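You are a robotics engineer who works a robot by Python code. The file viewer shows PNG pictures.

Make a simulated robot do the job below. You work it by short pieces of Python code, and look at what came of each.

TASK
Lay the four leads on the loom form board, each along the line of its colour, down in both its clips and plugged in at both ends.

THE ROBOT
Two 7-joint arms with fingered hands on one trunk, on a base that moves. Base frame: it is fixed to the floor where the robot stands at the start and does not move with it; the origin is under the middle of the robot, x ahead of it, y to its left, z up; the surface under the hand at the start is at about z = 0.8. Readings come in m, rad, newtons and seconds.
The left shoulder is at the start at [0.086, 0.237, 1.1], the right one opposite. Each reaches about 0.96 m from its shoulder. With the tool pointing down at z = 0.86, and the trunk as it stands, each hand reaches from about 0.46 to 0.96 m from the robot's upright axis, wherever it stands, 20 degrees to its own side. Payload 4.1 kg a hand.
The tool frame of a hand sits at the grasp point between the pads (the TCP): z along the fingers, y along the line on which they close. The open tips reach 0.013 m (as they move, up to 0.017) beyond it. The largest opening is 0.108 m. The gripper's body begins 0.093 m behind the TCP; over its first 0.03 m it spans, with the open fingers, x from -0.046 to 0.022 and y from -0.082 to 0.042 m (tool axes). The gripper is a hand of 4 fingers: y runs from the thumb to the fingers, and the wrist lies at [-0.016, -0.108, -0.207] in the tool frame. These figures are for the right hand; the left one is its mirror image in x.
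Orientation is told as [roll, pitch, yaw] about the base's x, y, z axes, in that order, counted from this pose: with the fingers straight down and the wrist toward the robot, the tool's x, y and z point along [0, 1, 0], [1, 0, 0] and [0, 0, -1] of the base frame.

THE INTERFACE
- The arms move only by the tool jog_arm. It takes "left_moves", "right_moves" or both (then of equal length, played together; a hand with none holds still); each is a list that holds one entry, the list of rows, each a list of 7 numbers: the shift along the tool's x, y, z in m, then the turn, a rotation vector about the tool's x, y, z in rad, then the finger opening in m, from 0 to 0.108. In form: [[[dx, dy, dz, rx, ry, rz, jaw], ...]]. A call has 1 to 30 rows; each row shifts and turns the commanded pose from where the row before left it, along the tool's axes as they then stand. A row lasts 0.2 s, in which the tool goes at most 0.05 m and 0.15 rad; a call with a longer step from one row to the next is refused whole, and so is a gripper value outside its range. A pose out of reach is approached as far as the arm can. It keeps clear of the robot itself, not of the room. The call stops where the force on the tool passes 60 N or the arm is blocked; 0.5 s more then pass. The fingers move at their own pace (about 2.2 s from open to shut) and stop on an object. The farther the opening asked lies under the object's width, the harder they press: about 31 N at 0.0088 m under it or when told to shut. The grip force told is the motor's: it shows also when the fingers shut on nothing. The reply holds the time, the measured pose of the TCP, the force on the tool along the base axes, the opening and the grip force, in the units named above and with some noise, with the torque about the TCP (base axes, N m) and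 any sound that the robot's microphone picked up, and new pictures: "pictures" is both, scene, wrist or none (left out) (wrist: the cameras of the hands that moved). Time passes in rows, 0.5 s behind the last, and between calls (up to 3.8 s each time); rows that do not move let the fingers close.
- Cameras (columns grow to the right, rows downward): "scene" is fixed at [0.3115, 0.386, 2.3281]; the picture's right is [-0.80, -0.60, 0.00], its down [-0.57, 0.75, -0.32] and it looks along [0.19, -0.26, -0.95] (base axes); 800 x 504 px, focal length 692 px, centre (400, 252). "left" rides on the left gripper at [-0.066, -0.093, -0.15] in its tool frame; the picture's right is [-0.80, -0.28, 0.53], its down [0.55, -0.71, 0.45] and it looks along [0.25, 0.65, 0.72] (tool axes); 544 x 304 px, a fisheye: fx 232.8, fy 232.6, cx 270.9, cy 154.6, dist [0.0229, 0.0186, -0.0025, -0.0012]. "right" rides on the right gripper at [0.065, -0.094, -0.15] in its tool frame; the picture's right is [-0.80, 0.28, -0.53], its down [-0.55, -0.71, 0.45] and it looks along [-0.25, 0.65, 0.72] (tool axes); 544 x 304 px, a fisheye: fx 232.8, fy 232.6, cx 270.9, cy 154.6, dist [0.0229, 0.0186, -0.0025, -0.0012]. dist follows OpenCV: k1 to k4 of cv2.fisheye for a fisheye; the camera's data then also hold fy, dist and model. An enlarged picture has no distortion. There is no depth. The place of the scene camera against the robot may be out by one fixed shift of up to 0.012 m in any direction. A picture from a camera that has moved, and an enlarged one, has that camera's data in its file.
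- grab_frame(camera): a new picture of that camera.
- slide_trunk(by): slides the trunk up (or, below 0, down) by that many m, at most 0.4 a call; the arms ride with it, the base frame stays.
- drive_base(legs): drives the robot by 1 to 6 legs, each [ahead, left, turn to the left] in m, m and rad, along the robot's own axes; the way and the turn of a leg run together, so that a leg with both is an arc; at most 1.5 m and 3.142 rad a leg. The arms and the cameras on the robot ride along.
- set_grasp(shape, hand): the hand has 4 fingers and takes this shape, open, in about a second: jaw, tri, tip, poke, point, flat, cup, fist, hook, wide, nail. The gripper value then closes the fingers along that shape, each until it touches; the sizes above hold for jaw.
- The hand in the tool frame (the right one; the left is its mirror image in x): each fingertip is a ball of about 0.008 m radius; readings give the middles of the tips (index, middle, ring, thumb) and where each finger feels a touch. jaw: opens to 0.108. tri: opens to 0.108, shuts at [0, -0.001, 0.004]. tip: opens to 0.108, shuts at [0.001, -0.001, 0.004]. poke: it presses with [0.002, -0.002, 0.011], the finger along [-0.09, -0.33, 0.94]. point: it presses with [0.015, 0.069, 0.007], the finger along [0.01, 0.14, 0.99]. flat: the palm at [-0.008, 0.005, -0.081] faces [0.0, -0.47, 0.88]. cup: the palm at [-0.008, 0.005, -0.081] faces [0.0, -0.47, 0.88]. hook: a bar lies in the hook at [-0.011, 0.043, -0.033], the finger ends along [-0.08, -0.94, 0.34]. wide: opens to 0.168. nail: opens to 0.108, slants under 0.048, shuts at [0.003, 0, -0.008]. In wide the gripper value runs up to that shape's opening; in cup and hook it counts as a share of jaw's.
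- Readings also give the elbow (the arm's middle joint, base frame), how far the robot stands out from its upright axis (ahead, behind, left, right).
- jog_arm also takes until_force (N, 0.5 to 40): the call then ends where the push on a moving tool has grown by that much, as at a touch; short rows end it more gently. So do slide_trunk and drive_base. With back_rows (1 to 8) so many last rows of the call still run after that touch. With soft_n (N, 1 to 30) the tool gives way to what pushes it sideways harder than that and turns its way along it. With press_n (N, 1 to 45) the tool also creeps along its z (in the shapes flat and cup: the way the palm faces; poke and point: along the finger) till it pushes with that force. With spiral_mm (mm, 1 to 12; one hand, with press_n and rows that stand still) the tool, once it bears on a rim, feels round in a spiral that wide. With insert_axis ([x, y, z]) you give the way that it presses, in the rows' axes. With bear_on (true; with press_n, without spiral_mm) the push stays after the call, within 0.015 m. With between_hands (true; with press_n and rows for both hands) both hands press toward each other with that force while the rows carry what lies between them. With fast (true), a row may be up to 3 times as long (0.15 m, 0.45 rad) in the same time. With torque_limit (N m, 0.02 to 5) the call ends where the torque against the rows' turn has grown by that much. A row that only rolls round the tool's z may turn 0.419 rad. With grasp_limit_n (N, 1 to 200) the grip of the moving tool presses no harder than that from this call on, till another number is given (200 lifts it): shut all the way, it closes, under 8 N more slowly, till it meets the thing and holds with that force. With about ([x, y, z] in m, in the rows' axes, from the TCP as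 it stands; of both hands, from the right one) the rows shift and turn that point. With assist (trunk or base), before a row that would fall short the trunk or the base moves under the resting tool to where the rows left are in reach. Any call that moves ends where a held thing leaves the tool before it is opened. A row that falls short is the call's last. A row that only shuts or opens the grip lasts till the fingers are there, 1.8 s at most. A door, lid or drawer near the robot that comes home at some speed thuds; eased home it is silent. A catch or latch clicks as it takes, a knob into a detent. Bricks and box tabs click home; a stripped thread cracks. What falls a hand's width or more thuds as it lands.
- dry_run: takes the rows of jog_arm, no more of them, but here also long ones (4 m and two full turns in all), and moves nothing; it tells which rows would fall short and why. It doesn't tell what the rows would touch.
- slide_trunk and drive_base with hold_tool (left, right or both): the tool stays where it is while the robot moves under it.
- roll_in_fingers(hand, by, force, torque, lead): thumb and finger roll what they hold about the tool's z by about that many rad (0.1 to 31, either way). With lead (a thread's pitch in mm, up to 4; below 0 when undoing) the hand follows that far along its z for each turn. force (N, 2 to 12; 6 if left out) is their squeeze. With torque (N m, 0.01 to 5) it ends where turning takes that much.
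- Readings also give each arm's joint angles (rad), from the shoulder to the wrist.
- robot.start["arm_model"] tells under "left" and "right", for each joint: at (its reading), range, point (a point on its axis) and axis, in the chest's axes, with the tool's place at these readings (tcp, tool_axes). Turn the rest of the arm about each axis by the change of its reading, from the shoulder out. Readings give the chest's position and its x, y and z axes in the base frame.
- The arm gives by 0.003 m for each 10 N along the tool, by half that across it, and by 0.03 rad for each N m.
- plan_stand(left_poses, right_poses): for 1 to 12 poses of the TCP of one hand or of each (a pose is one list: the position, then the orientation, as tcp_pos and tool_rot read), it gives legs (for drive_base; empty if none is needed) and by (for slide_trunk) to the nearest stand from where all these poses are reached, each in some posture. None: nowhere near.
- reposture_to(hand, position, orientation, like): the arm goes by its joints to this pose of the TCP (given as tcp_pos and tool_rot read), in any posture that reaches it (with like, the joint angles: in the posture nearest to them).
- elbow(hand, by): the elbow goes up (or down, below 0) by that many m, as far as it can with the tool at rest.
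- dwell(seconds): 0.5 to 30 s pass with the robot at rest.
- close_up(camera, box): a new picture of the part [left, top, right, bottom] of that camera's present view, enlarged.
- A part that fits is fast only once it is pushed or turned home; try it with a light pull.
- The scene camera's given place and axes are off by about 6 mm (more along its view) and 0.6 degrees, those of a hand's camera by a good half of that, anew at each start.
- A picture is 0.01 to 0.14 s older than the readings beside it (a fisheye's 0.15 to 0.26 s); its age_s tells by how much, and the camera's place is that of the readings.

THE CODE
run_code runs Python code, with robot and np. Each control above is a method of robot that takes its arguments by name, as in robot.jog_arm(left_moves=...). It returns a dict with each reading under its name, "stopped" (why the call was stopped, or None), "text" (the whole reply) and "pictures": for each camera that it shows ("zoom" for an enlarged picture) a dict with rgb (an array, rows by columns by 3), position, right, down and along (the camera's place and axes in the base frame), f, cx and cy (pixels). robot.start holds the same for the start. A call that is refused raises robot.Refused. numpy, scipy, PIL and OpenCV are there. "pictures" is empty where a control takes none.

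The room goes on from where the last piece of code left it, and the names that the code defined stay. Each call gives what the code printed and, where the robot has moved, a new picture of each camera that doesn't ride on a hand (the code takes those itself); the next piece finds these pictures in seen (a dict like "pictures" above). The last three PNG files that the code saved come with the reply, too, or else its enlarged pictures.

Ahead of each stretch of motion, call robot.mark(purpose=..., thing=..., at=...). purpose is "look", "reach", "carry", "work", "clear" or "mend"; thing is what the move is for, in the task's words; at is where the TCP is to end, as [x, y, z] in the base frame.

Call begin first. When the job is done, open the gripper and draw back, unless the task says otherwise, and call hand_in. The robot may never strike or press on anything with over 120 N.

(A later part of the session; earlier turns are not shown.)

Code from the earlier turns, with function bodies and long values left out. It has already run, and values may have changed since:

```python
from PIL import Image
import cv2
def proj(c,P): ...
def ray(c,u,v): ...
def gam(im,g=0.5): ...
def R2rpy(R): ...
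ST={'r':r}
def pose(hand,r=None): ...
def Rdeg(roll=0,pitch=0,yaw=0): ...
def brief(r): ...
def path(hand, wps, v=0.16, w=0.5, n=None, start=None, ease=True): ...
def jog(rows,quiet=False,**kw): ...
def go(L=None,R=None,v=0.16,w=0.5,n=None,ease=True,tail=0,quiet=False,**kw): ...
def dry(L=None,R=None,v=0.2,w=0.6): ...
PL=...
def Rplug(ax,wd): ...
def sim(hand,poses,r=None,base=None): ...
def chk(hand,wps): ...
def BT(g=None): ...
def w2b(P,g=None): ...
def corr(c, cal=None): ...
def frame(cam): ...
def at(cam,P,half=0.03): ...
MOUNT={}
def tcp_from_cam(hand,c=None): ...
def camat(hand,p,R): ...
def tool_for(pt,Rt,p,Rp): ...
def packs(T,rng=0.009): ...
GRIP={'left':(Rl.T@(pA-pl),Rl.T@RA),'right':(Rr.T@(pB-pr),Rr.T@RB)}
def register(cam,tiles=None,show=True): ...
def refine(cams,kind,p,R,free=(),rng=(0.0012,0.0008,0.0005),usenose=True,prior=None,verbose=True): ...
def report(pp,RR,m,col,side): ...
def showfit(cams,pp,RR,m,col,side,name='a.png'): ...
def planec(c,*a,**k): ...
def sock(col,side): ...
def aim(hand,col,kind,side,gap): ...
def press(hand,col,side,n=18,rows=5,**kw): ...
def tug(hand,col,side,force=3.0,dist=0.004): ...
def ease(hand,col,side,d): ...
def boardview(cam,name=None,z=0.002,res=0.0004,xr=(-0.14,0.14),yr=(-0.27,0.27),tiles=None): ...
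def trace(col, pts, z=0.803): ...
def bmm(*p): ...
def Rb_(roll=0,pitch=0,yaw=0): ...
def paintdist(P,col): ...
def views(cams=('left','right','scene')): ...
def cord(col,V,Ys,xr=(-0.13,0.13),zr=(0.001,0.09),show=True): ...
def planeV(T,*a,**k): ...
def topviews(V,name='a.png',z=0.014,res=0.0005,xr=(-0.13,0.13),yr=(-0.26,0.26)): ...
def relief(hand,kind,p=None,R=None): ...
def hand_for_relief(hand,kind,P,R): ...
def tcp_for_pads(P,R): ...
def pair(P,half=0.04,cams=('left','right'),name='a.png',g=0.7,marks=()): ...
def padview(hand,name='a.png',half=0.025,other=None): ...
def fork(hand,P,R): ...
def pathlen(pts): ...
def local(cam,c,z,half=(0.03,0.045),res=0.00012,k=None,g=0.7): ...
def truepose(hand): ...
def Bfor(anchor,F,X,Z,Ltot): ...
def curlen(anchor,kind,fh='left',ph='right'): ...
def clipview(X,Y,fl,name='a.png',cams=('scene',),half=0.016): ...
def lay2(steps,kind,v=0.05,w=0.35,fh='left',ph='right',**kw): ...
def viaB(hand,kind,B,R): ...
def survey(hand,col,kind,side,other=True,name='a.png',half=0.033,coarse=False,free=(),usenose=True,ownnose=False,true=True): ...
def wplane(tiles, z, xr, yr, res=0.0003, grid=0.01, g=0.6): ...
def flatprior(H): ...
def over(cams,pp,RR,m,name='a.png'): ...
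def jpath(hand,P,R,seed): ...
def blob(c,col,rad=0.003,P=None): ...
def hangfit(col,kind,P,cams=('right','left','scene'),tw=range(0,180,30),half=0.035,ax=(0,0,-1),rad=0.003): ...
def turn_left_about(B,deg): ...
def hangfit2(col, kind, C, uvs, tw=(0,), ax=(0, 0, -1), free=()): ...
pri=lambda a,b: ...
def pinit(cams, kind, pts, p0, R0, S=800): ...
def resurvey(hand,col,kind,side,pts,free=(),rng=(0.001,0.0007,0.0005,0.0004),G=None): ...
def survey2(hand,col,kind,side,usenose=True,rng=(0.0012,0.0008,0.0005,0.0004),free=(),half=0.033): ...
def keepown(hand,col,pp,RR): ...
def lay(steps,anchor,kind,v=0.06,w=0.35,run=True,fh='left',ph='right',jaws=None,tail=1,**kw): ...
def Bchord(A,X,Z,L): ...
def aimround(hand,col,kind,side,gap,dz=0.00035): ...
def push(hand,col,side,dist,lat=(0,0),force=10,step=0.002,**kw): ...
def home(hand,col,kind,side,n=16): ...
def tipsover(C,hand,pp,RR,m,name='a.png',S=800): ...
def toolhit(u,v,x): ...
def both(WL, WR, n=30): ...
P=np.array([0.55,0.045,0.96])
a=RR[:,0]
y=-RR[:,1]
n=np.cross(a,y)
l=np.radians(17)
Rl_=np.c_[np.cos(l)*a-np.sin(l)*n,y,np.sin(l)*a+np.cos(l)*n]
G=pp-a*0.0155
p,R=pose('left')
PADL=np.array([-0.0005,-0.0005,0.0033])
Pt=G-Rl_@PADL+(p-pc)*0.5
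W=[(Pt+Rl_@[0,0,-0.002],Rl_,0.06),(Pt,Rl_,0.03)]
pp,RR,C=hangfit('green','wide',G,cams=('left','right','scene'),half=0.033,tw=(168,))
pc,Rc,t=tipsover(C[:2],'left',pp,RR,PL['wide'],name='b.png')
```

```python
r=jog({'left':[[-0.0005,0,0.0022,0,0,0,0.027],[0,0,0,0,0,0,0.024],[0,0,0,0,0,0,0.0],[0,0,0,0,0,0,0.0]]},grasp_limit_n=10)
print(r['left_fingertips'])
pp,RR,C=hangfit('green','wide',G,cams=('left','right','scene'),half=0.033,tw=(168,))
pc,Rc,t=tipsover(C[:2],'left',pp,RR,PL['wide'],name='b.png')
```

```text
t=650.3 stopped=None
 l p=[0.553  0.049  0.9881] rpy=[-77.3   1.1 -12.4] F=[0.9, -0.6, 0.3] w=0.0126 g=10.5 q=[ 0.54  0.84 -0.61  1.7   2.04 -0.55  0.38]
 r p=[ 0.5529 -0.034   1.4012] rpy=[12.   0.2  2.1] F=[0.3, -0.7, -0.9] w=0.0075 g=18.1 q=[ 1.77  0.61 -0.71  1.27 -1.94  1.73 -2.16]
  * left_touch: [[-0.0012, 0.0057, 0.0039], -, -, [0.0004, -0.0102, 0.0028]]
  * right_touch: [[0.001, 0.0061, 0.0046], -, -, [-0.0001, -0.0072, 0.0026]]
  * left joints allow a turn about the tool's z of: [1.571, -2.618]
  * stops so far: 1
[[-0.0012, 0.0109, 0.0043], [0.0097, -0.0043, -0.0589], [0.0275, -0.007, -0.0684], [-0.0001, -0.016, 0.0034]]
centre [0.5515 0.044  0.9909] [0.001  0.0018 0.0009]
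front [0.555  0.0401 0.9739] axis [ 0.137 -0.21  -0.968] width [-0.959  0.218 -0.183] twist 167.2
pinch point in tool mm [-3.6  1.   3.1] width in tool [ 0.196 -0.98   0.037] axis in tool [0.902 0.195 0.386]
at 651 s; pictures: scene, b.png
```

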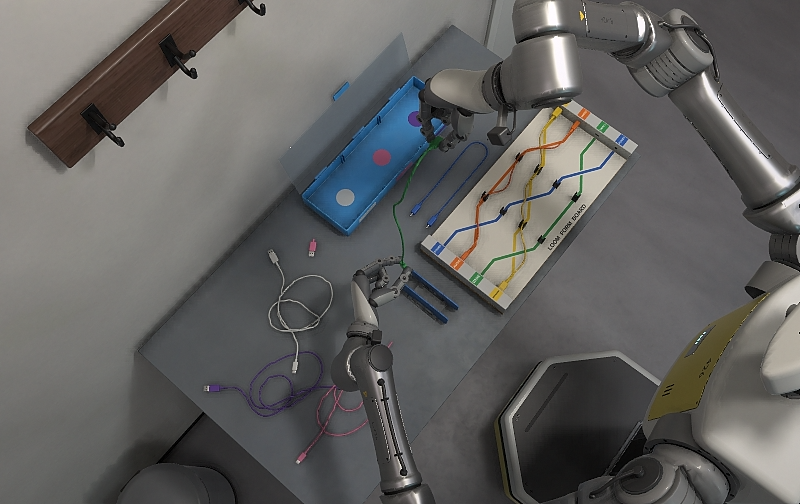

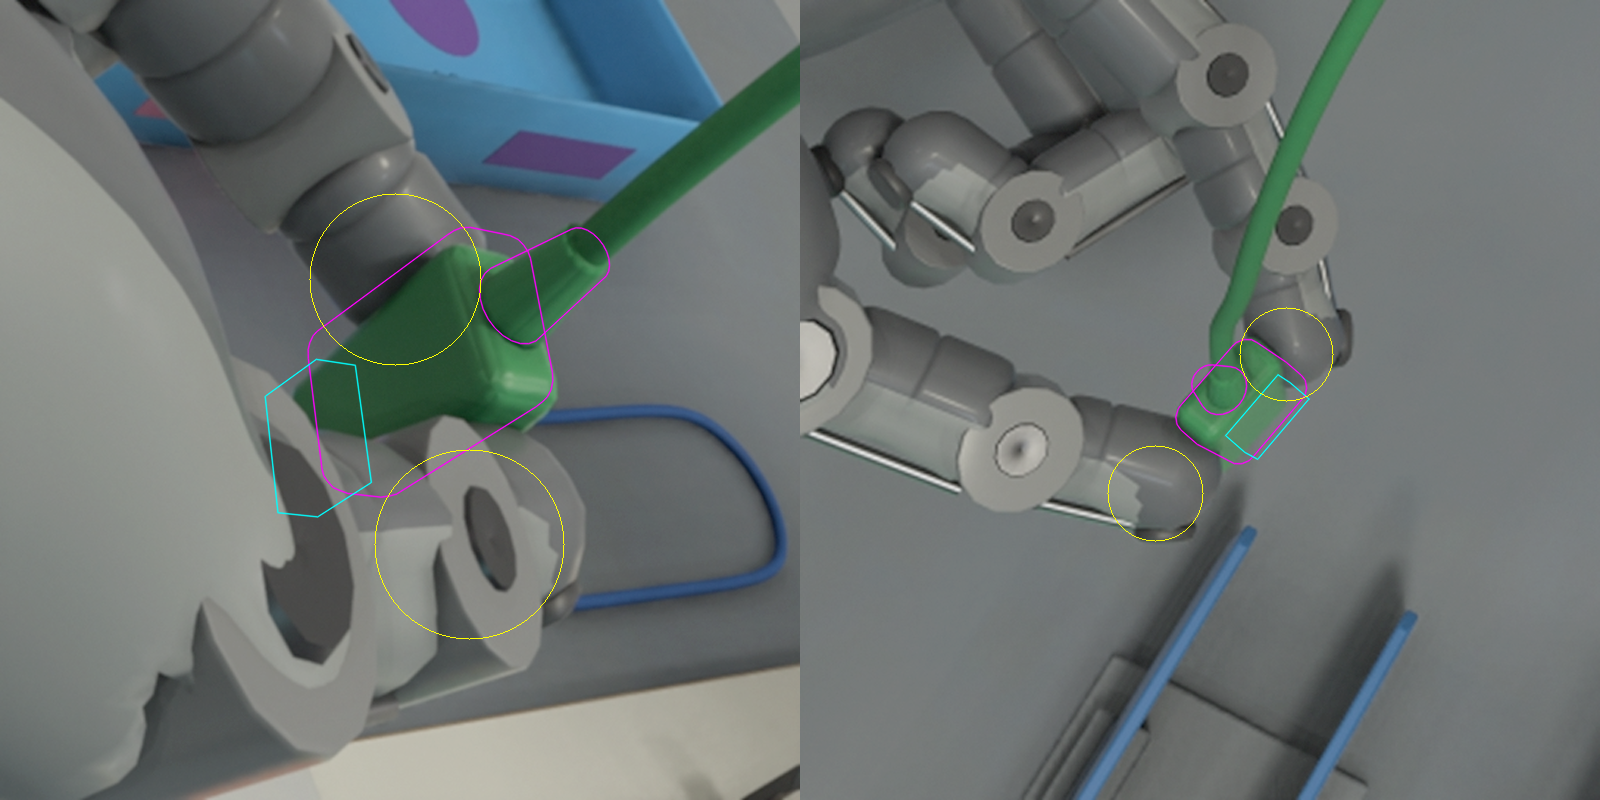

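```python
p0=pc+Rc@(np.array([-0.0021,-0.0015,0.0045])+0.0155*np.array([0.955,0,0.298])); R0_=Rc@Rplug([0.955,0,0.298],[0,1,0])
C=[corr(at(c,G,0.033)) for c in('left','right','scene')]
s0=C[0]['rgb'].shape[0]/800; s1=C[1]['rgb'].shape[0]/800
# tie the right camera to the left one at the end of the relief
E=p0-R0_[:,0]*0.036; d0=ray(C[0],580*s0,245*s0); Q=C[0]['position']+d0*((E-C[0]['position'])@d0)
d=ray(C[1],423*s1,378*s1); C[1]['position']=C[1]['position']+(Q-(C[1]['position']+d*((Q-C[1]['position'])@d)))
pp,RR,m=refine(C[:2],'wide',Q+R0_[:,0]*0.036,R0_,usenose=False,rng=(0.0012,0.0008,0.0005,0.0004))
pc,Rc,t=tipsover(C[:2],'left',pp,RR,PL['wide'],name='b.png')
GRIP['left']=(Rc.T@(pp-pc),Rc.T@RR); print(GRIP['left'])
print(BT()); 
for k in('OFFL',): print(globals()[k])
```

```text
[[(72, 0.04), (28, 0.02), 0], [(11, 0.03), 0, 0]] 
pinch point in tool mm [-2.3 -0.9  3.5] width in tool [-0.038  0.999 -0.009] axis in tool [0.945 0.039 0.326]
(array([ 0.01234531, -0.00031887,  0.00859038]), array([[ 0.94472029, -0.03803307, -0.32566403],
       [ 0.0390219 ,  0.99923223, -0.00349774],
       [ 0.32554702, -0.00940364,  0.94547909]]))
(array([ 0.44647959, -0.31476702,  0.81191206]), array([[ 0.99921188,  0.0396941 ,  0.        ],
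       [-0.0396941 ,  0.99921188, -0.        ],
       [-0.        ,  0.        ,  1.        ]]))
[ 0.80105316 -0.0856352   0.55596126]
at 651 s; pictures: b.png
```

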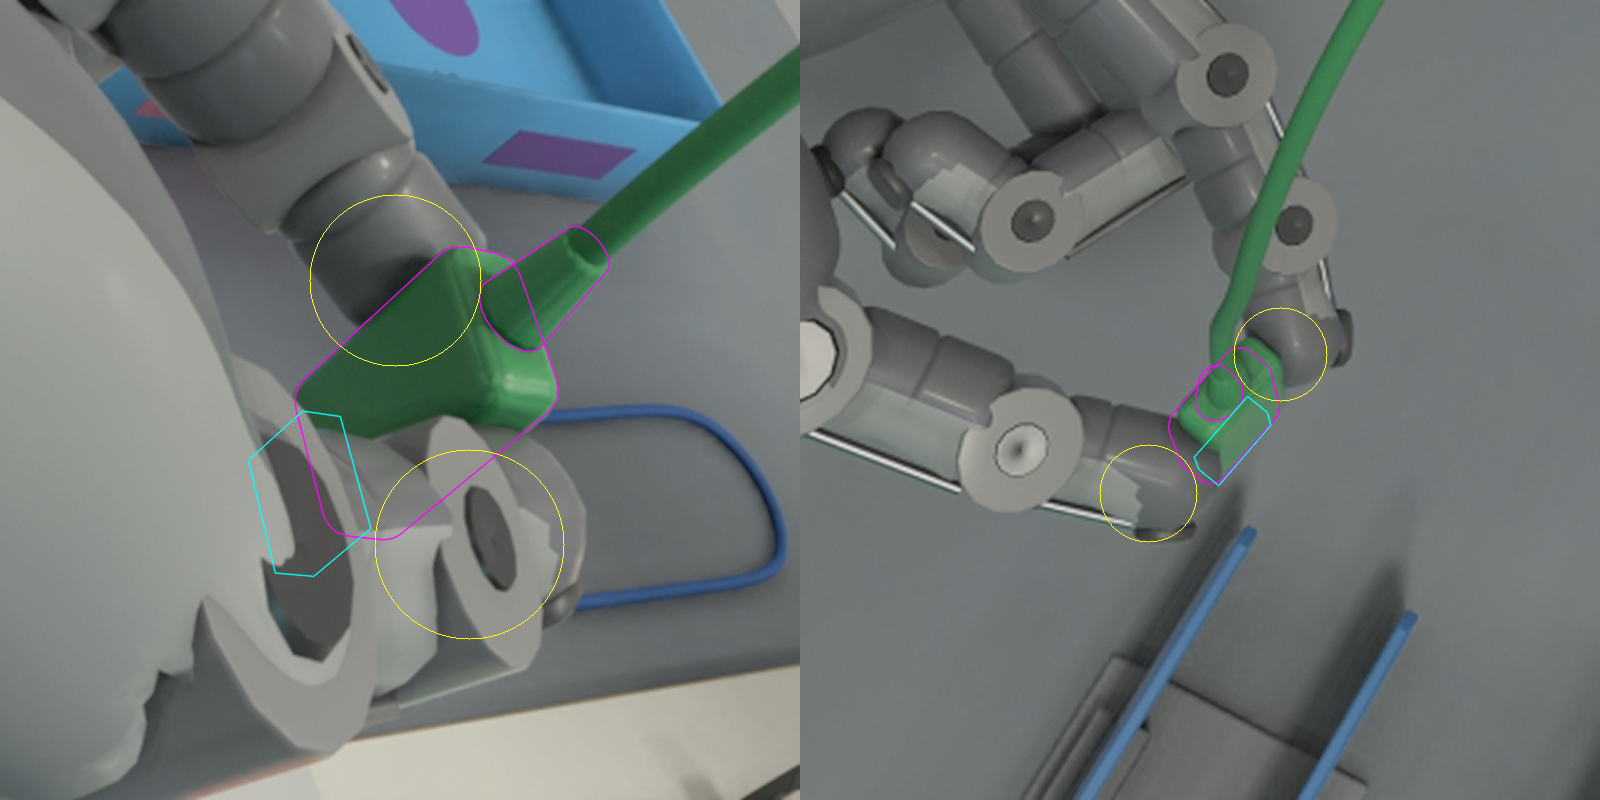

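```python
r=ST['r']; print([ (k,r[k]) for k in r if 'robot' in k or 'trunk' in k or 'chest' in k])
bx,by,bh=-0.097,-0.061,-0.007
TB=np.array([-0.20,-0.325]); D=np.r_[TB-[bx,by],0]
PhL,RhL=aim('left','green','wide','left',0.009); print(w2b(PhL)*1e3,np.degrees(R2rpy(RhL)))
PL1=PhL+[0,0,0.17]; PR1=bmm(77,-158,215); RR1=Rb_(8,0,13)
WL=[((0.545,0.13,1.0),Rdeg(-50,0,-7),0.0),(PL1-D,RhL,0.0)]
WR=[((0.585,-0.13,1.24),Rdeg(10,0,7),0.0),(PR1-D,RR1,0.0)]
chk('left',WL); chk('right',WR)
P_,rows=both(WL,WR,18); print([round(float(np.linalg.norm(a[0]-b[0])),3) for a,b in zip(P_['left'],P_['right'])])
print(robot.dry_run(left_moves=[rows['left']],right_moves=[rows['right']])['text'])
o=sim('left',P_['left']+path('left',[(PhL-D,RhL)],start=(PL1-D,RhL))); print(o[-1])
```

```text
[('trunk travel left (down, up)', [-0.782, 0.158]), ('robot x, y, heading', [-0.0967, -0.0614, -0.009]), ('chest position', [-0.0896, -0.0624, 1.2726]), ('chest axes', [[1.0, -0.0079, -0.0045], [0.0079, 1.0, -0.0011], [0.0045, 0.0011, 1.0]])]
[-26.7310667  201.25300749  21.20271704] [19.0059304  -0.20040631 -0.03853048]
left min elbow z 1.071 max err 0.0001 min margin 0.36 q [ 1.09  0.96 -1.3   2.14  0.59 -1.63  1.32]
right min elbow z 1.190 max err 0.0001 min margin 0.29 q [ 1.04  0.84 -0.8   1.48 -2.09  1.14 -2.54]
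[0.416, 0.4, 0.38, 0.368, 0.362, 0.357, 0.353, 0.35, 0.35, 0.352, 0.356, 0.36, 0.364, 0.369, 0.372, 0.374, 0.375, 0.375]
every row is in reach
left fingertips at the last pose, as now bent (base frame): [[0.542, 0.151, 0.999], [0.528, 0.139, 1.065], [0.525, 0.153, 1.078], [0.515, 0.152, 1.0]]
right fingertips at the last pose, as now bent (base frame): [[0.63, -0.208, 1.023], [0.621, -0.23, 1.088], [0.623, -0.248, 1.093], [0.607, -0.214, 1.024]]
(array([ 0.89826508,  0.81933898, -1.47010747,  1.86157644,  0.30086534,
       -1.40692163,  1.40584409]), np.float64(0.00011273706830559546), array([0.27067908, 0.39011483, 1.12360573]), np.float64(0.6002083689509627))
at 651 s; pictures: scene
```

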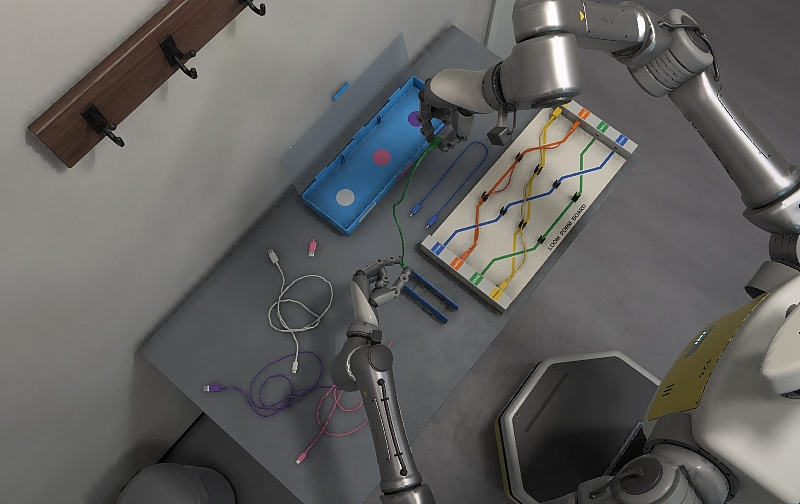

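```python
S,RS=sock('green','left')
for B,rp in[((70,-205,150),(18,0,13)),((75,-195,150),(12,0,13)),((75,-190,170),(15,0,13))]:
    Pr=bmm(*B); Rr=Rb_(*rp); cm=camat('right',Pr,Rr); d=cm['position']-S
    dt=RhL.T@d/np.linalg.norm(d); St=RhL.T@(S-PhL)
    print(B,'cam',(w2b(cm['position'])*1e3).round(),'uv',proj(cm,S).round(),'sight in left tool at z=-.09,-.14',[(St+dt*((z-St[2])/dt[2])).round(3) for z in(-0.05,-0.09,-0.14)],'chord',np.linalg.norm(relief('right','small',Pr,Rr)-relief('left','wide',PhL,RhL)).round(3))
PR1=bmm(75,-195,160); RR1=Rb_(15,0,13); PL1=PhL+[0,0,0.13]
WL=[((0.545,0.12,0.99),Rdeg(-45,0,-7),0.0),(PL1-D,RhL,0.0)]
WR=[((0.585,-0.14,1.22),Rdeg(13,0,7),0.0),(PR1-D,RR1,0.0)]
chk('left',WL); chk('right',WR)
P_,rows=both(WL,WR,20); print([round(float(np.linalg.norm(a[0]-b[0])),3) for a,b in zip(P_['left'],P_['right'])])
print(max(np.linalg.norm(q[:3]) for h in rows for q in rows[h]),max(np.linalg.norm(q[3:6]) for h in rows for q in rows[h]))
print(robot.dry_run(left_moves=[rows['left']],right_moves=[rows['right']])['text'])
```

```text
Traceback (most recent call last):
  File "code213", line 3, in <module>
    Pr=bmm(*B); Rr=Rb_(*rp); cm=camat('right',Pr,Rr); d=cm['position']-S
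                                ~~~~~^^^^^^^^^^^^^^^
  File "code61", line 3, in camat
    f=dict(L0 if hand=='left' else R0); A=R@MOUNT[hand][1]; f['position']=p+R@MOUNT[hand][0]; f['right'],f['down'],f['along']=A.T; return f
ValueError: dictionary update sequence element #0 has length 3; 2 is required
at 651 s; pictures: none, as the robot has not moved
```

```python
CAMT={'left':frame('left'),'right':frame('right')}
def camat(hand,p,R):
    f=dict(CAMT[hand]); A=R@MOUNT[hand][1]; f['position']=p+R@MOUNT[hand][0]; f['right'],f['down'],f['along']=A.T; return f
S,RS=sock('green','left')
for B,rp in[((70,-205,150),(18,0,13)),((75,-195,150),(12,0,13)),((75,-190,170),(15,0,13))]:
    Pr=bmm(*B); Rr=Rb_(*rp); cm=camat('right',Pr,Rr); d=cm['position']-S
    dt=RhL.T@d/np.linalg.norm(d); St=RhL.T@(S-PhL)
    print(B,'cam',(w2b(cm['position'])*1e3).round(),'uv',proj(cm,S).round(),'sight in left tool',[(St+dt*((z-St[2])/dt[2])).round(3) for z in(-0.05,-0.09,-0.14)],'chord',np.linalg.norm(relief('right','small',Pr,Rr)-relief('left','wide',PhL,RhL)).round(3))
PR1=bmm(75,-195,160); RR1=Rb_(15,0,13); PL1=PhL+[0,0,0.13]
WL=[((0.545,0.12,0.99),Rdeg(-45,0,-7),0.0),(PL1-D,RhL,0.0)]
WR=[((0.585,-0.14,1.22),Rdeg(13,0,7),0.0),(PR1-D,RR1,0.0)]
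chk('left',WL); chk('right',WR)
P_,rows=both(WL,WR,20); print([round(float(np.linalg.norm(a[0]-b[0])),3) for a,b in zip(P_['left'],P_['right'])])
print(max(np.linalg.norm(q[:3]) for h in rows for q in rows[h]),max(np.linalg.norm(q[3:6]) for h in rows for q in rows[h]))
print(robot.dry_run(left_moves=[rows['left']],right_moves=[rows['right']])['text'])
```

```text
(70, -205, 150) cam [ -24. -211.  313.] uv [ 27. 123.] sight in left tool [array([-0.02 , -0.002, -0.05 ]), array([-0.05 , -0.003, -0.09 ]), array([-0.088, -0.004, -0.14 ])] chord 0.405
(75, -195, 150) cam [ -23. -184.  311.] uv [ 12. 106.] sight in left tool [array([-0.017, -0.001, -0.05 ]), array([-0.046, -0.002, -0.09 ]), array([-0.082, -0.004, -0.14 ])] chord 0.395
(75, -190, 170) cam [ -21. -187.  332.] uv [ 25. 126.] sight in left tool [array([-0.014, -0.001, -0.05 ]), array([-0.042, -0.002, -0.09 ]), array([-0.075, -0.003, -0.14 ])] chord 0.399
left min elbow z 1.071 max err 0.0001 min margin 0.39 q [ 1.02  0.93 -1.32  2.09  0.51 -1.6   1.32]
right min elbow z 1.148 max err 0.0001 min margin 0.29 q [ 0.87  0.87 -0.73  1.41 -1.99  0.98 -2.69]
[0.417, 0.403, 0.385, 0.371, 0.361, 0.355, 0.351, 0.348, 0.348, 0.35, 0.354, 0.36, 0.367, 0.374, 0.382, 0.39, 0.398, 0.405, 0.408, 0.409]
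0.035802350352986685 0.10001829635765394
every row is in reach
left fingertips at the last pose, as now bent (base frame): [[0.542, 0.151, 0.959], [0.527, 0.139, 1.025], [0.524, 0.154, 1.038], [0.515, 0.152, 0.96]]
right fingertips at the last pose, as now bent (base frame): [[0.626, -0.245, 0.968], [0.618, -0.274, 1.03], [0.621, -0.293, 1.033], [0.604, -0.25, 0.969]]
at 651 s; pictures: scene
```

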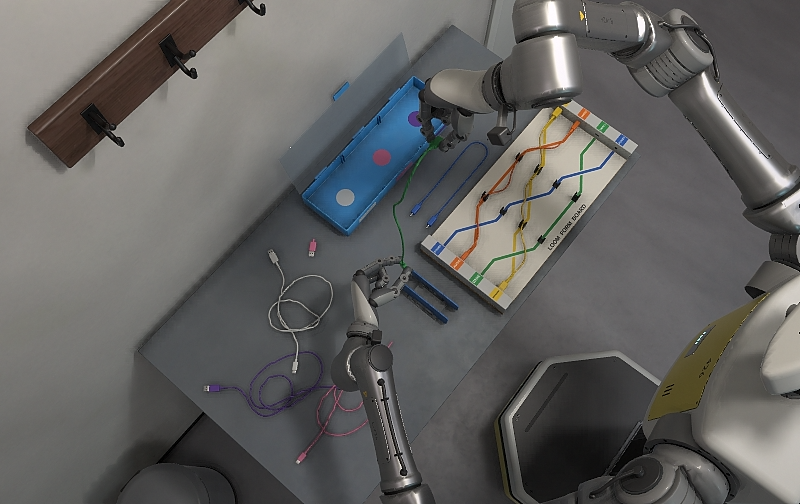

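```python
robot.mark(purpose='carry',thing='green lead',at=[float(x) for x in PhL])
r=jog({'left':[[0,0,0,0,0,0,0.0]]},grasp_limit_n=18,quiet=True); print(r['left_fingertips'],r.get('left_touch'))
PR1=bmm(75,-195,190); PL1=PhL+[0,0,0.165]
WL=[((0.545,0.12,0.995),Rdeg(-45,0,-7),0.0),(PL1-D,RhL,0.0)]
WR=[((0.585,-0.14,1.23),Rdeg(13,0,7),0.0),(PR1-D,RR1,0.0)]
P_,rows=both(WL,WR,20); r=jog(rows)
if not r['stopped']:
    r=robot.drive_base(legs=[[float(D[0]+0.009*-D[1]*0),float(D[1]),0.0]]); ST['r']=r; brief(r); print(r['robot x, y, heading'])
    S,RS=sock('green','left'); pair(S,0.03,('left','right'),'a.png',g=0.6)
    f=frame('left'); Image.fromarray(cv2.resize(gam(f['rgb'],0.7),None,fx=2.5,fy=2.5,interpolation=cv2.INTER_CUBIC)).save('c.png')
```

```text
[[-0.0012, 0.0109, 0.0043], [0.009, -0.0028, -0.0628], [0.0282, -0.0051, -0.0712], [-0.0005, -0.0155, 0.0034]] [[-0.0001, 0.0077, 0.0039], None, None, [0.0004, -0.0094, 0.003]]
t=656.7 stopped=None
 l p=[0.5303 0.1505 0.9996] rpy=[19.  -0.1 -0.1] F=[-0.3, 0.1, 0.3] w=0.0100 g=18.3 q=[ 1.06  0.96 -1.27  2.14  0.57 -1.64  1.3 ]
 r p=[ 0.6166 -0.2485  1.0021] rpy=[15.  -0.1 10.6] F=[-0.1, 0.6, 0.7] w=0.0069 g=18.6 q=[ 0.91  0.89 -0.72  1.45 -1.98  1.03 -2.66]
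  * left_touch: [[-0.0009, 0.0072, 0.0041], -, -, [0.0005, -0.009, 0.0024]]
  * right_touch: [[0.0014, 0.0063, 0.0038], -, -, [0.0013, -0.007, 0.0033]]
  * left joints allow a turn about the tool's z of: [4.189, -1.571]
  * right joints allow a turn about the tool's z of: [2.618, -0.175]
  * stops so far: 1
t=659.2 stopped=None
 l p=[ 0.4241 -0.1105  0.9989] rpy=[19.  -0.1 -0.1] F=[0.3, 0.5, 0.6] w=0.0098 g=18.1 q=[ 1.06  0.96 -1.27  2.14  0.57 -1.64  1.3 ]
 r p=[ 0.5108 -0.5109  1.0017] rpy=[15.  -0.1 10.7] F=[0.1, -1.0, -0.4] w=0.0069 g=17.9 q=[ 0.9   0.89 -0.72  1.45 -1.98  1.03 -2.66]
  * left_touch: [[-0.0008, 0.0066, 0.0044], -, -, [0.0002, -0.009, 0.0031]]
  * right_touch: [[0.0008, 0.0054, 0.0042], -, -, [0.0009, -0.0068, 0.0037]]
  * stops so far: 1
[-0.2045, -0.3237, -0.012]
at 659 s; pictures: scene, a.png, c.png
```

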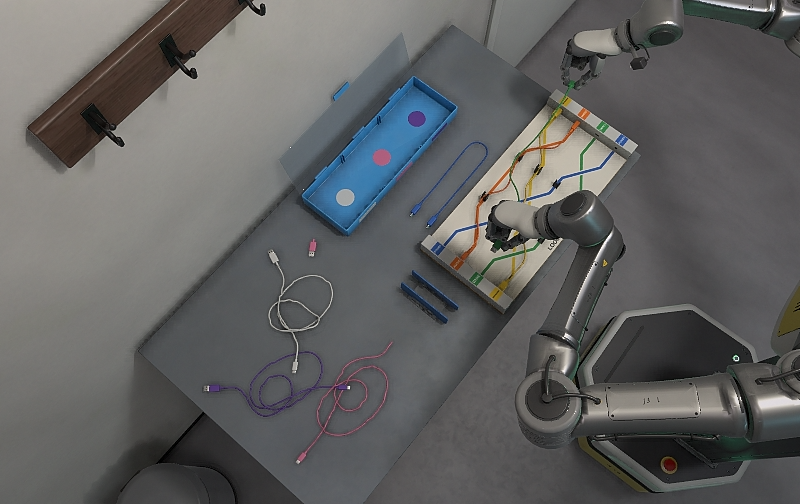

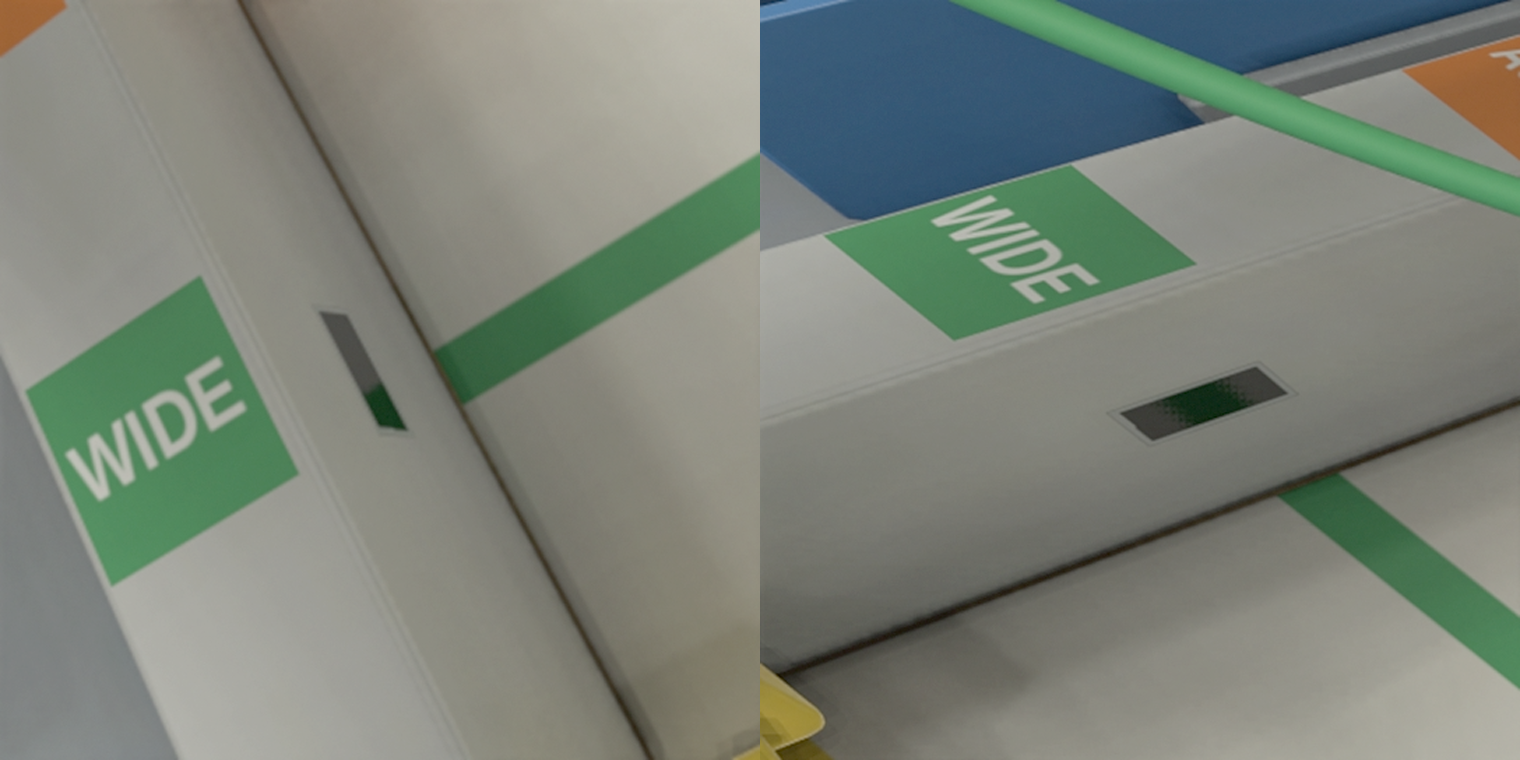

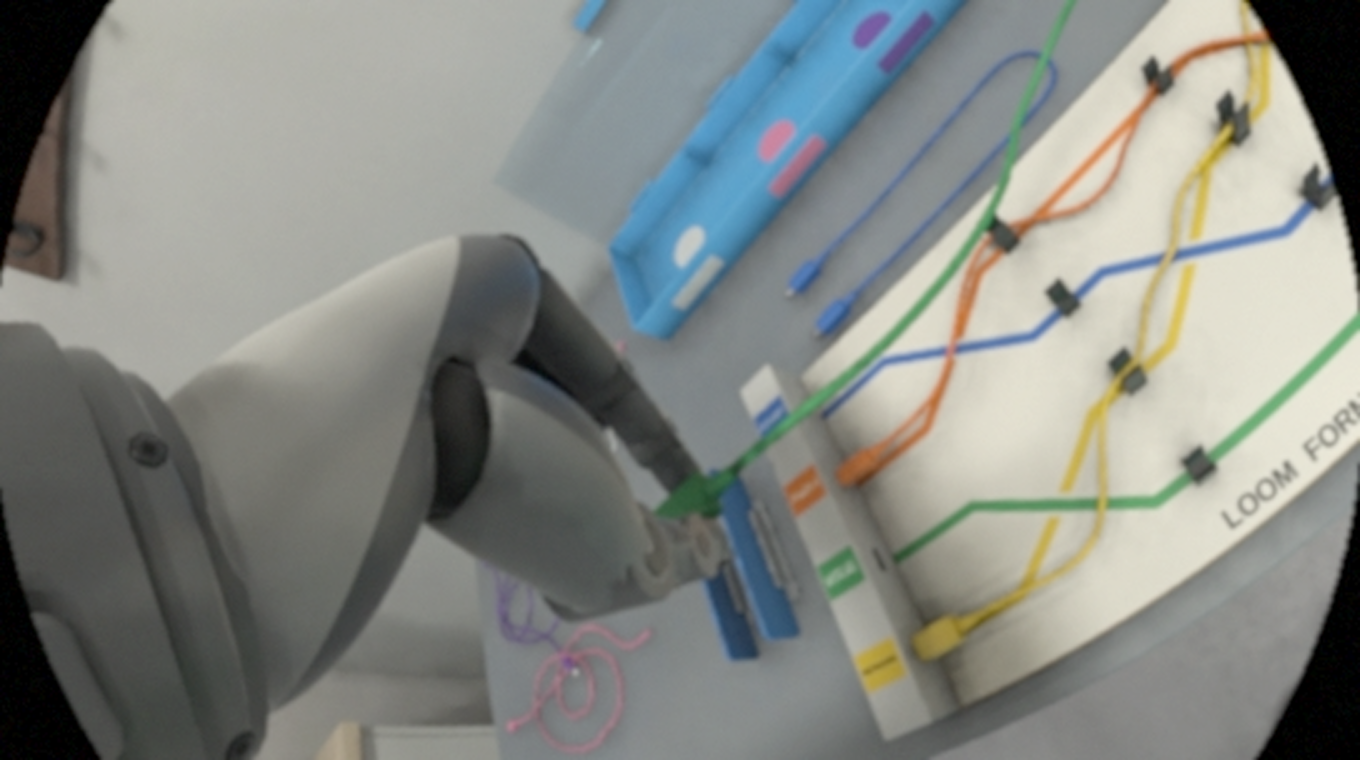

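```python
PhL,RhL=aim('left','green','wide','left',0.009)
robot.mark(purpose='carry',thing='green lead, wide plug',at=[float(x) for x in PhL])
r=go(L=[(PhL+[0,-0.003,0.04],RhL,0.0),(PhL,RhL,0.0)],R=[(bmm(75,-195,160),RR1,0.0)],v=0.1,tail=2)
pp,RR,e=survey2('left','green','wide','left',rng=(0.002,0.0015,0.001,0.0006,0.0004))
```

```text
t=662.1 stopped=None
 l p=[ 0.4276 -0.1127  0.8328] rpy=[19.  -0.1 -0.1] F=[0.9, -0.1, -0.2] w=0.0099 g=17.9 q=[ 0.87  0.81 -1.43  1.86  0.29 -1.42  1.37]
 r p=[ 0.5146 -0.5126  0.9712] rpy=[15.  -0.1 10.7] F=[0.6, -0.1, -0.3] w=0.0069 g=18.0 q=[ 0.87  0.87 -0.73  1.42 -1.99  0.98 -2.68]
  * left_touch: [[-0.0014, 0.0072, 0.0046], -, -, [-0.0003, -0.0093, 0.0036]]
  * right_touch: [[0.0005, 0.0054, 0.0046], -, -, [0.0002, -0.0067, 0.0023]]
  * left joints allow a turn about the tool's z of: [4.189, -0.873]
  * right joints allow a turn about the tool's z of: [2.443, -0.175]
  * stops so far: 1
[[(59, 0.07), (28, 0.05), 0], [(55, 0.18), (8, 0.06), (50, 0.02)]] 
tip - socket, board axes (X,Y,Z) mm [-0.28 -8.85 -0.18] turn about X,Y,Z deg [-0.4  3.   1. ]
at 662 s; pictures: scene, a.png
```

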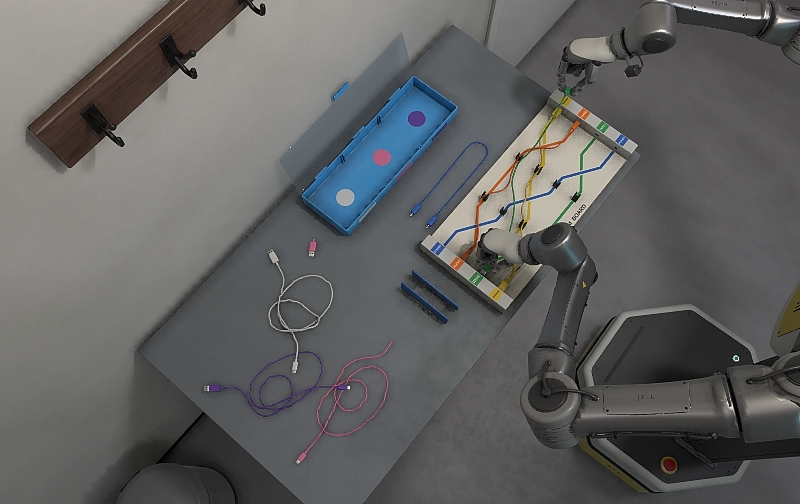

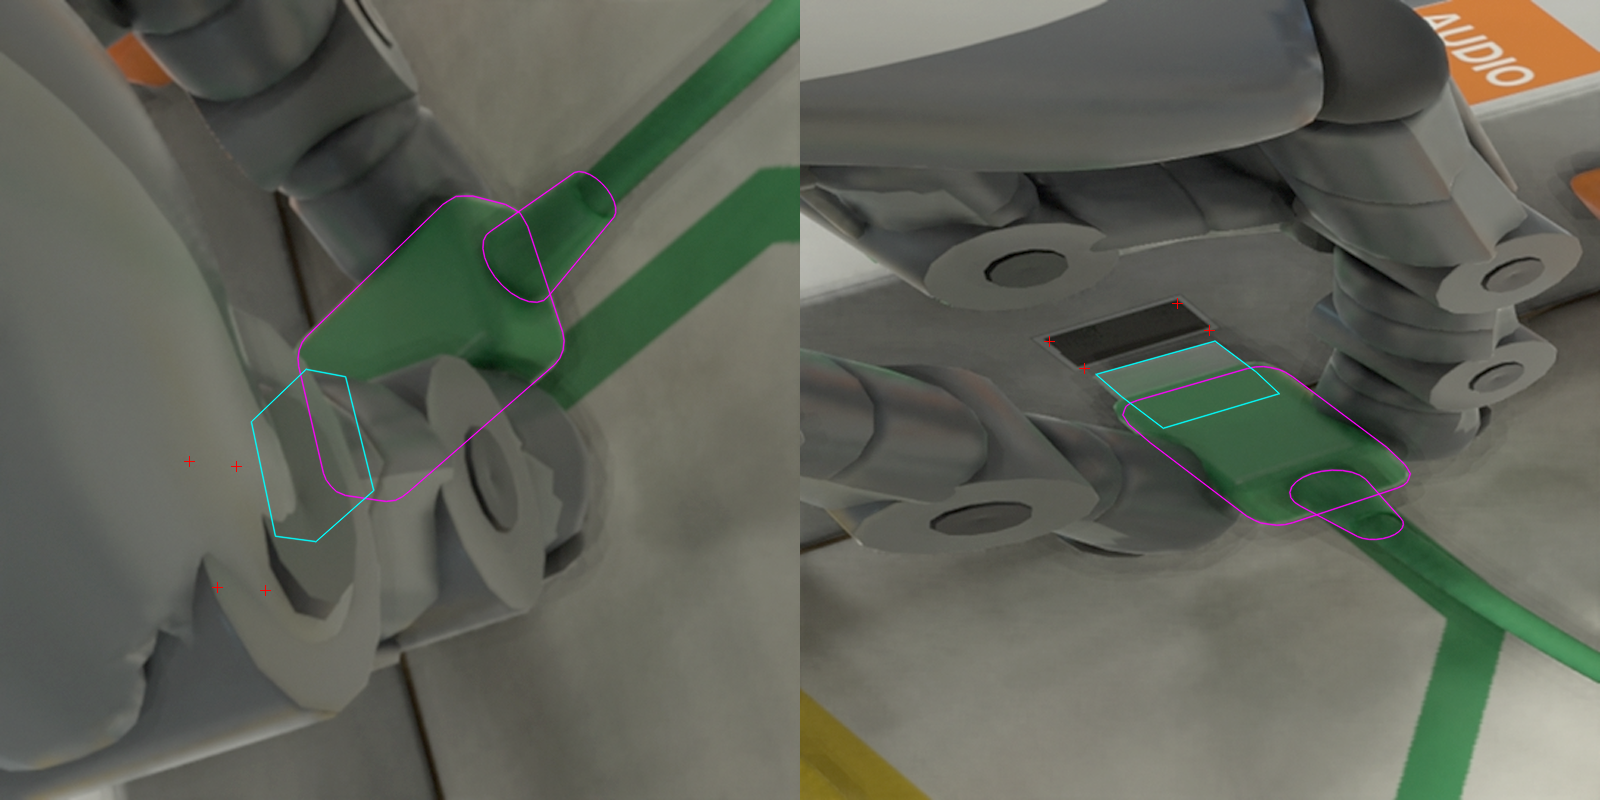

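```python
P,R=aim('left','green','wide','left',0.002)
r=go(L=[(P+[0,0,0.00035],R,0.0)],n=4,tail=2)
pp,RR,e=survey2('left','green','wide','left')
```

```text
t=663.8 stopped=None
 l p=[ 0.428  -0.1058  0.8337] rpy=[19.3 -3.  -1.2] F=[-0.7, 0.0, 0.1] w=0.0097 g=18.7 q=[ 0.85  0.83 -1.44  1.87  0.21 -1.4   1.39]
 r p=[ 0.5146 -0.5126  0.9712] rpy=[15.  -0.1 10.7] F=[-0.2, -0.1, -0.1] w=0.0069 g=18.6 q=[ 0.87  0.87 -0.73  1.42 -1.99  0.98 -2.68]
  * left_touch: [[-0.0005, 0.0071, 0.0034], -, -, [0.0002, -0.0089, 0.0034]]
  * right_touch: [[0.0008, 0.0058, 0.0039], -, -, [0.0007, -0.0072, 0.0029]]
  * left joints allow a turn about the tool's z of: [4.189, -1.571]
  * stops so far: 1
[[(60, 0.06), (28, 0.05), 0], [(57, 0.15), (15, 0.08), (48, 0.02)]] 
tip - socket, board axes (X,Y,Z) mm [ 0.34 -2.08  0.47] turn about X,Y,Z deg [-0.3 -0.7 -0.2]
at 664 s; pictures: scene, a.png
```

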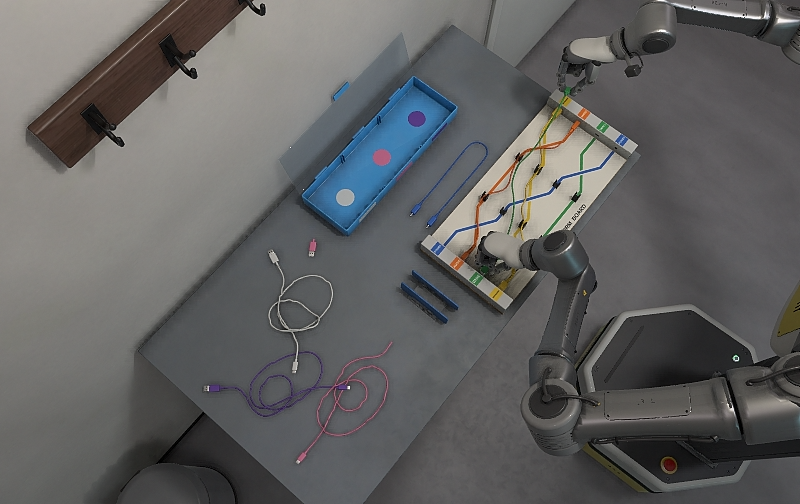

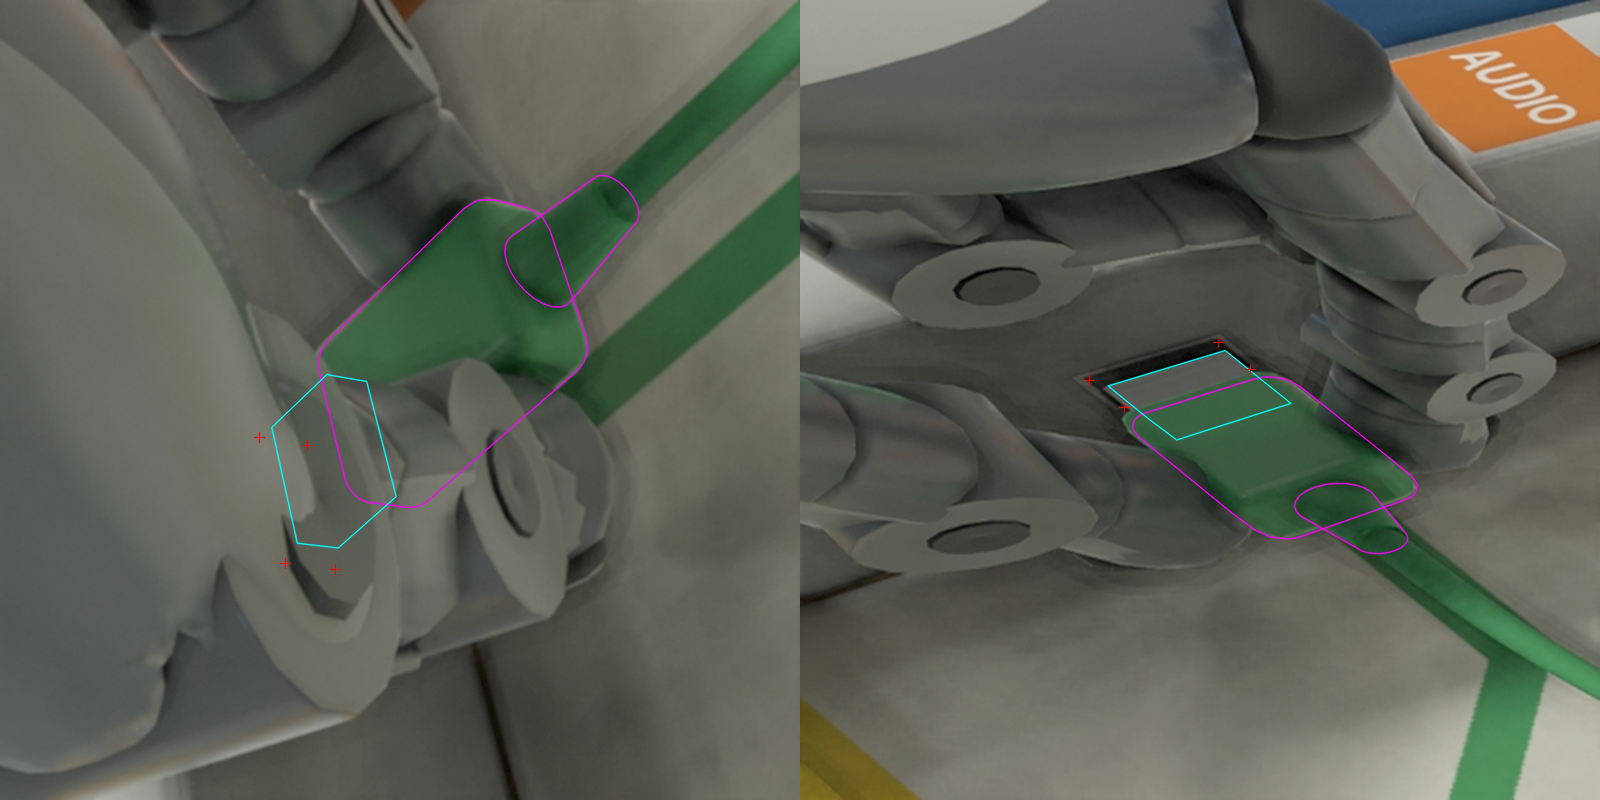

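```python
robot.mark(purpose='work',thing='green lead, wide plug into its socket',at=[float(x) for x in aim('left','green','wide','left',-0.009)[0]])
r=push('left','green','left',0.012,lat=(-0.0004,-0.0001),force=8)
pp,RR,e=survey2('left','green','wide','left',usenose=False)
```

```text
t=666.0 stopped=stopped in row 8 (left hand): the force on the tool changed by as much as was asked; the commanded pose now lies on the row's line, as far along as the tool got
 l p=[ 0.4274 -0.1008  0.8336] rpy=[19.1 -3.  -1.3] F=[-0.2, -3.0, -0.7] w=0.0097 g=18.0 q=[ 0.84  0.84 -1.43  1.87  0.21 -1.38  1.38]
 r p=[ 0.5147 -0.5129  0.9711] rpy=[15.  -0.1 10.7] F=[-0.3, -0.2, -0.7] w=0.0069 g=17.8 q=[ 0.87  0.87 -0.73  1.42 -1.99  0.98 -2.68]
  * left_touch: [[-0.0007, 0.0074, 0.0036], -, -, [0.0, -0.009, 0.0041]]
  * right_touch: [[0.0009, 0.0061, 0.0045], -, -, [-0.0003, -0.0062, 0.0037]]
  * left joints allow a turn about the tool's z of: [4.189, -1.571]
  * stops so far: 1
  * stopped in row 8 (left hand): the force on the tool changed by as much as was asked; the commanded pose now lies on the row's line, as far along as the tool got
moved (board axes) mm [-0.8  5.  -0.1]
[[(67, 0.1), (28, 0.05), 0], [(91, 0.11), (21, 0.05), 0]] 
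tip - socket, board axes (X,Y,Z) mm [-0.34  3.95  0.98] turn about X,Y,Z deg [-0.1  1.2  0.4]
at 666 s; pictures: scene, a.png
```

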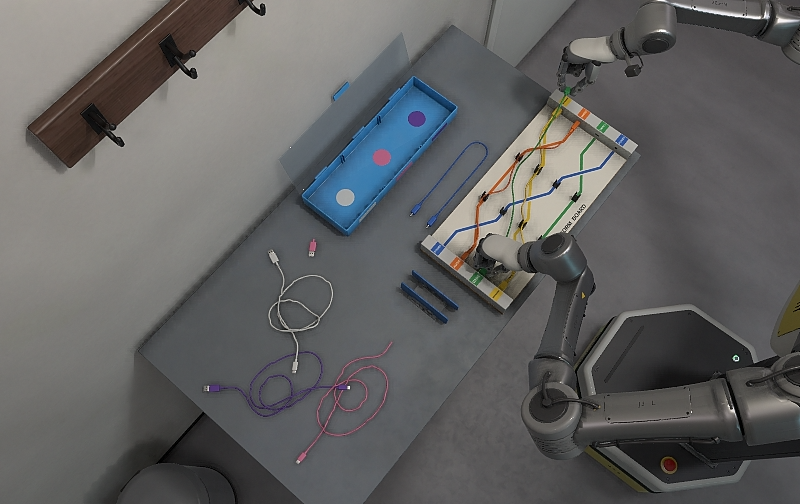

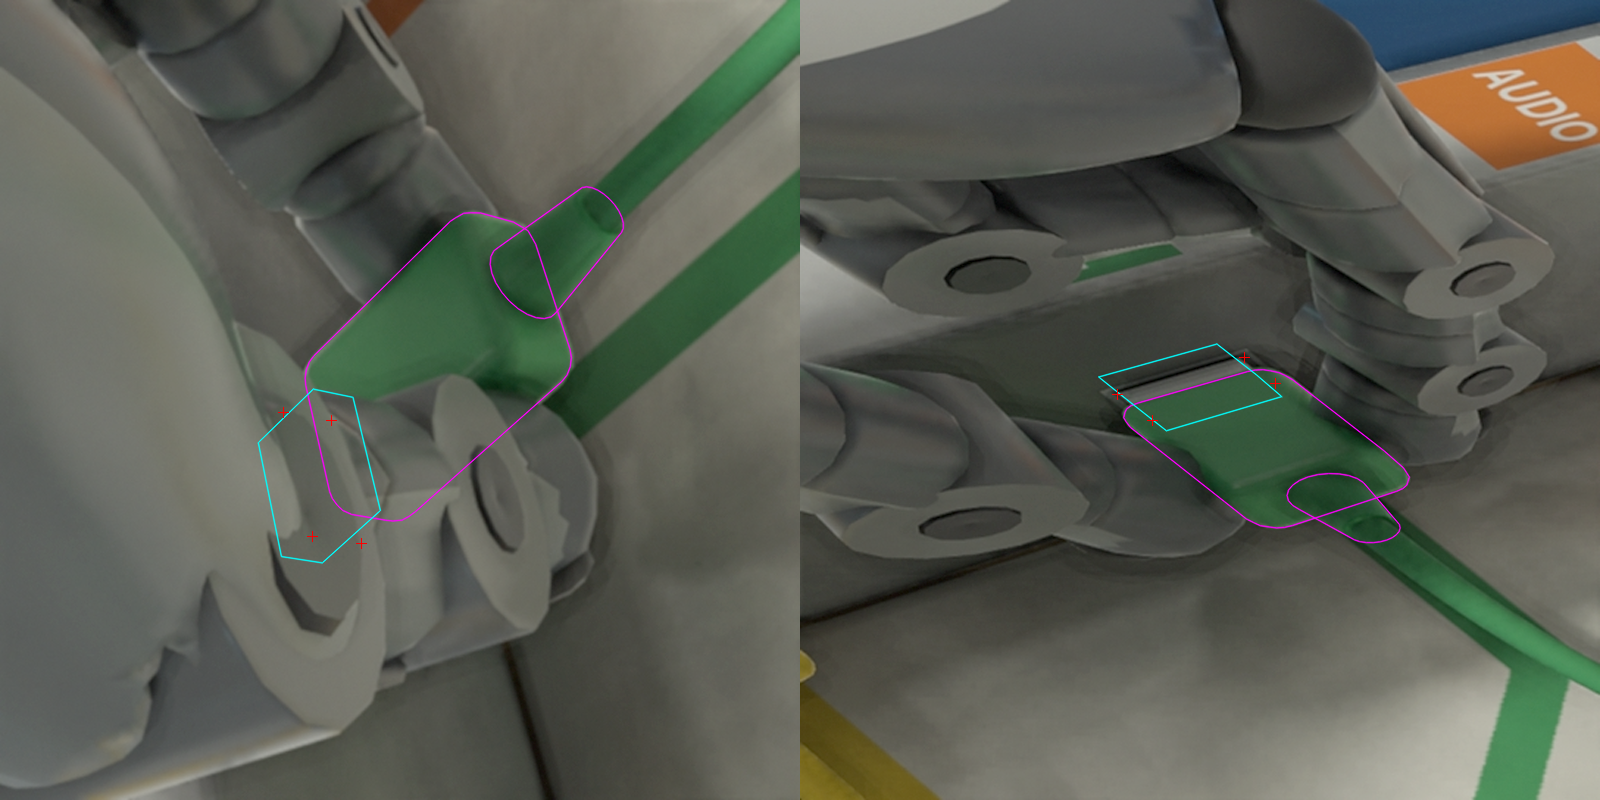

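```python
r=home('left','green','wide','left')
```

```text
t=667.5 stopped=None
 l p=[ 0.4276 -0.0939  0.8341] rpy=[19.2 -3.4 -1.1] F=[0.3, -9.9, -1.5] w=0.0104 g=17.9 q=[ 0.83  0.86 -1.43  1.88  0.19 -1.38  1.39]
 r p=[ 0.5145 -0.5145  0.9711] rpy=[15.1 -0.1 10.7] F=[0.9, -0.3, 0.6] w=0.0069 g=18.2 q=[ 0.87  0.87 -0.73  1.42 -1.99  0.98 -2.68]
  * left_touch: [[-0.0011, 0.007, 0.0038], -, -, [0.0002, -0.0091, 0.0024]]
  * right_touch: [[0.0014, 0.0064, 0.0034], -, -, [0.0004, -0.0076, 0.0029]]
  * left joints allow a turn about the tool's z of: [4.189, -1.047]
  * heard: snap
  * stops so far: 1
moved (board axes) mm [-0.1  6.9  0.5] [0.36, -8.79, -0.32]
[[(64, 0.09), (26, 0.04), 0], [(89, 0.09), (19, 0.07), 0]] 
tip - socket, board axes (X,Y,Z) mm [-0.31  8.56  0.78] turn about X,Y,Z deg [-1.9  1.5  0.2]
t=668.9 stopped=None
 l p=[ 0.4281 -0.0958  0.8332] rpy=[19.4 -3.3 -1. ] F=[-0.8, 3.9, 0.5] w=0.0097 g=18.0 q=[ 0.83  0.84 -1.42  1.87  0.19 -1.38  1.38]
 r p=[ 0.5148 -0.5099  0.9723] rpy=[15.  -0.1 10.7] F=[0.0, -0.8, 0.1] w=0.0069 g=17.8 q=[ 0.87  0.87 -0.73  1.42 -1.99  0.98 -2.68]
  * left_touch: [[-0.0016, 0.007, 0.0036], -, -, [0.0002, -0.0086, 0.002]]
  * right_touch: [[0.0009, 0.0062, 0.003], -, -, [0.001, -0.0067, 0.0031]]
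  * left joints allow a turn about the tool's z of: [4.189, -1.571]
  * stops so far: 1
moved (board axes) mm [ 0.6 -1.9 -0.9] mean force [-0.28, 2.89, 0.42]
[[(63, 0.15), (29, 0.02), 0], [(98, 0.1), (24, 0.03), 0]] 
tip - socket, board axes (X,Y,Z) mm [-0.32  8.48  1.16] turn about X,Y,Z deg [ 1.6 -0.8  0.6]
at 669 s; pictures: scene, a.png
```

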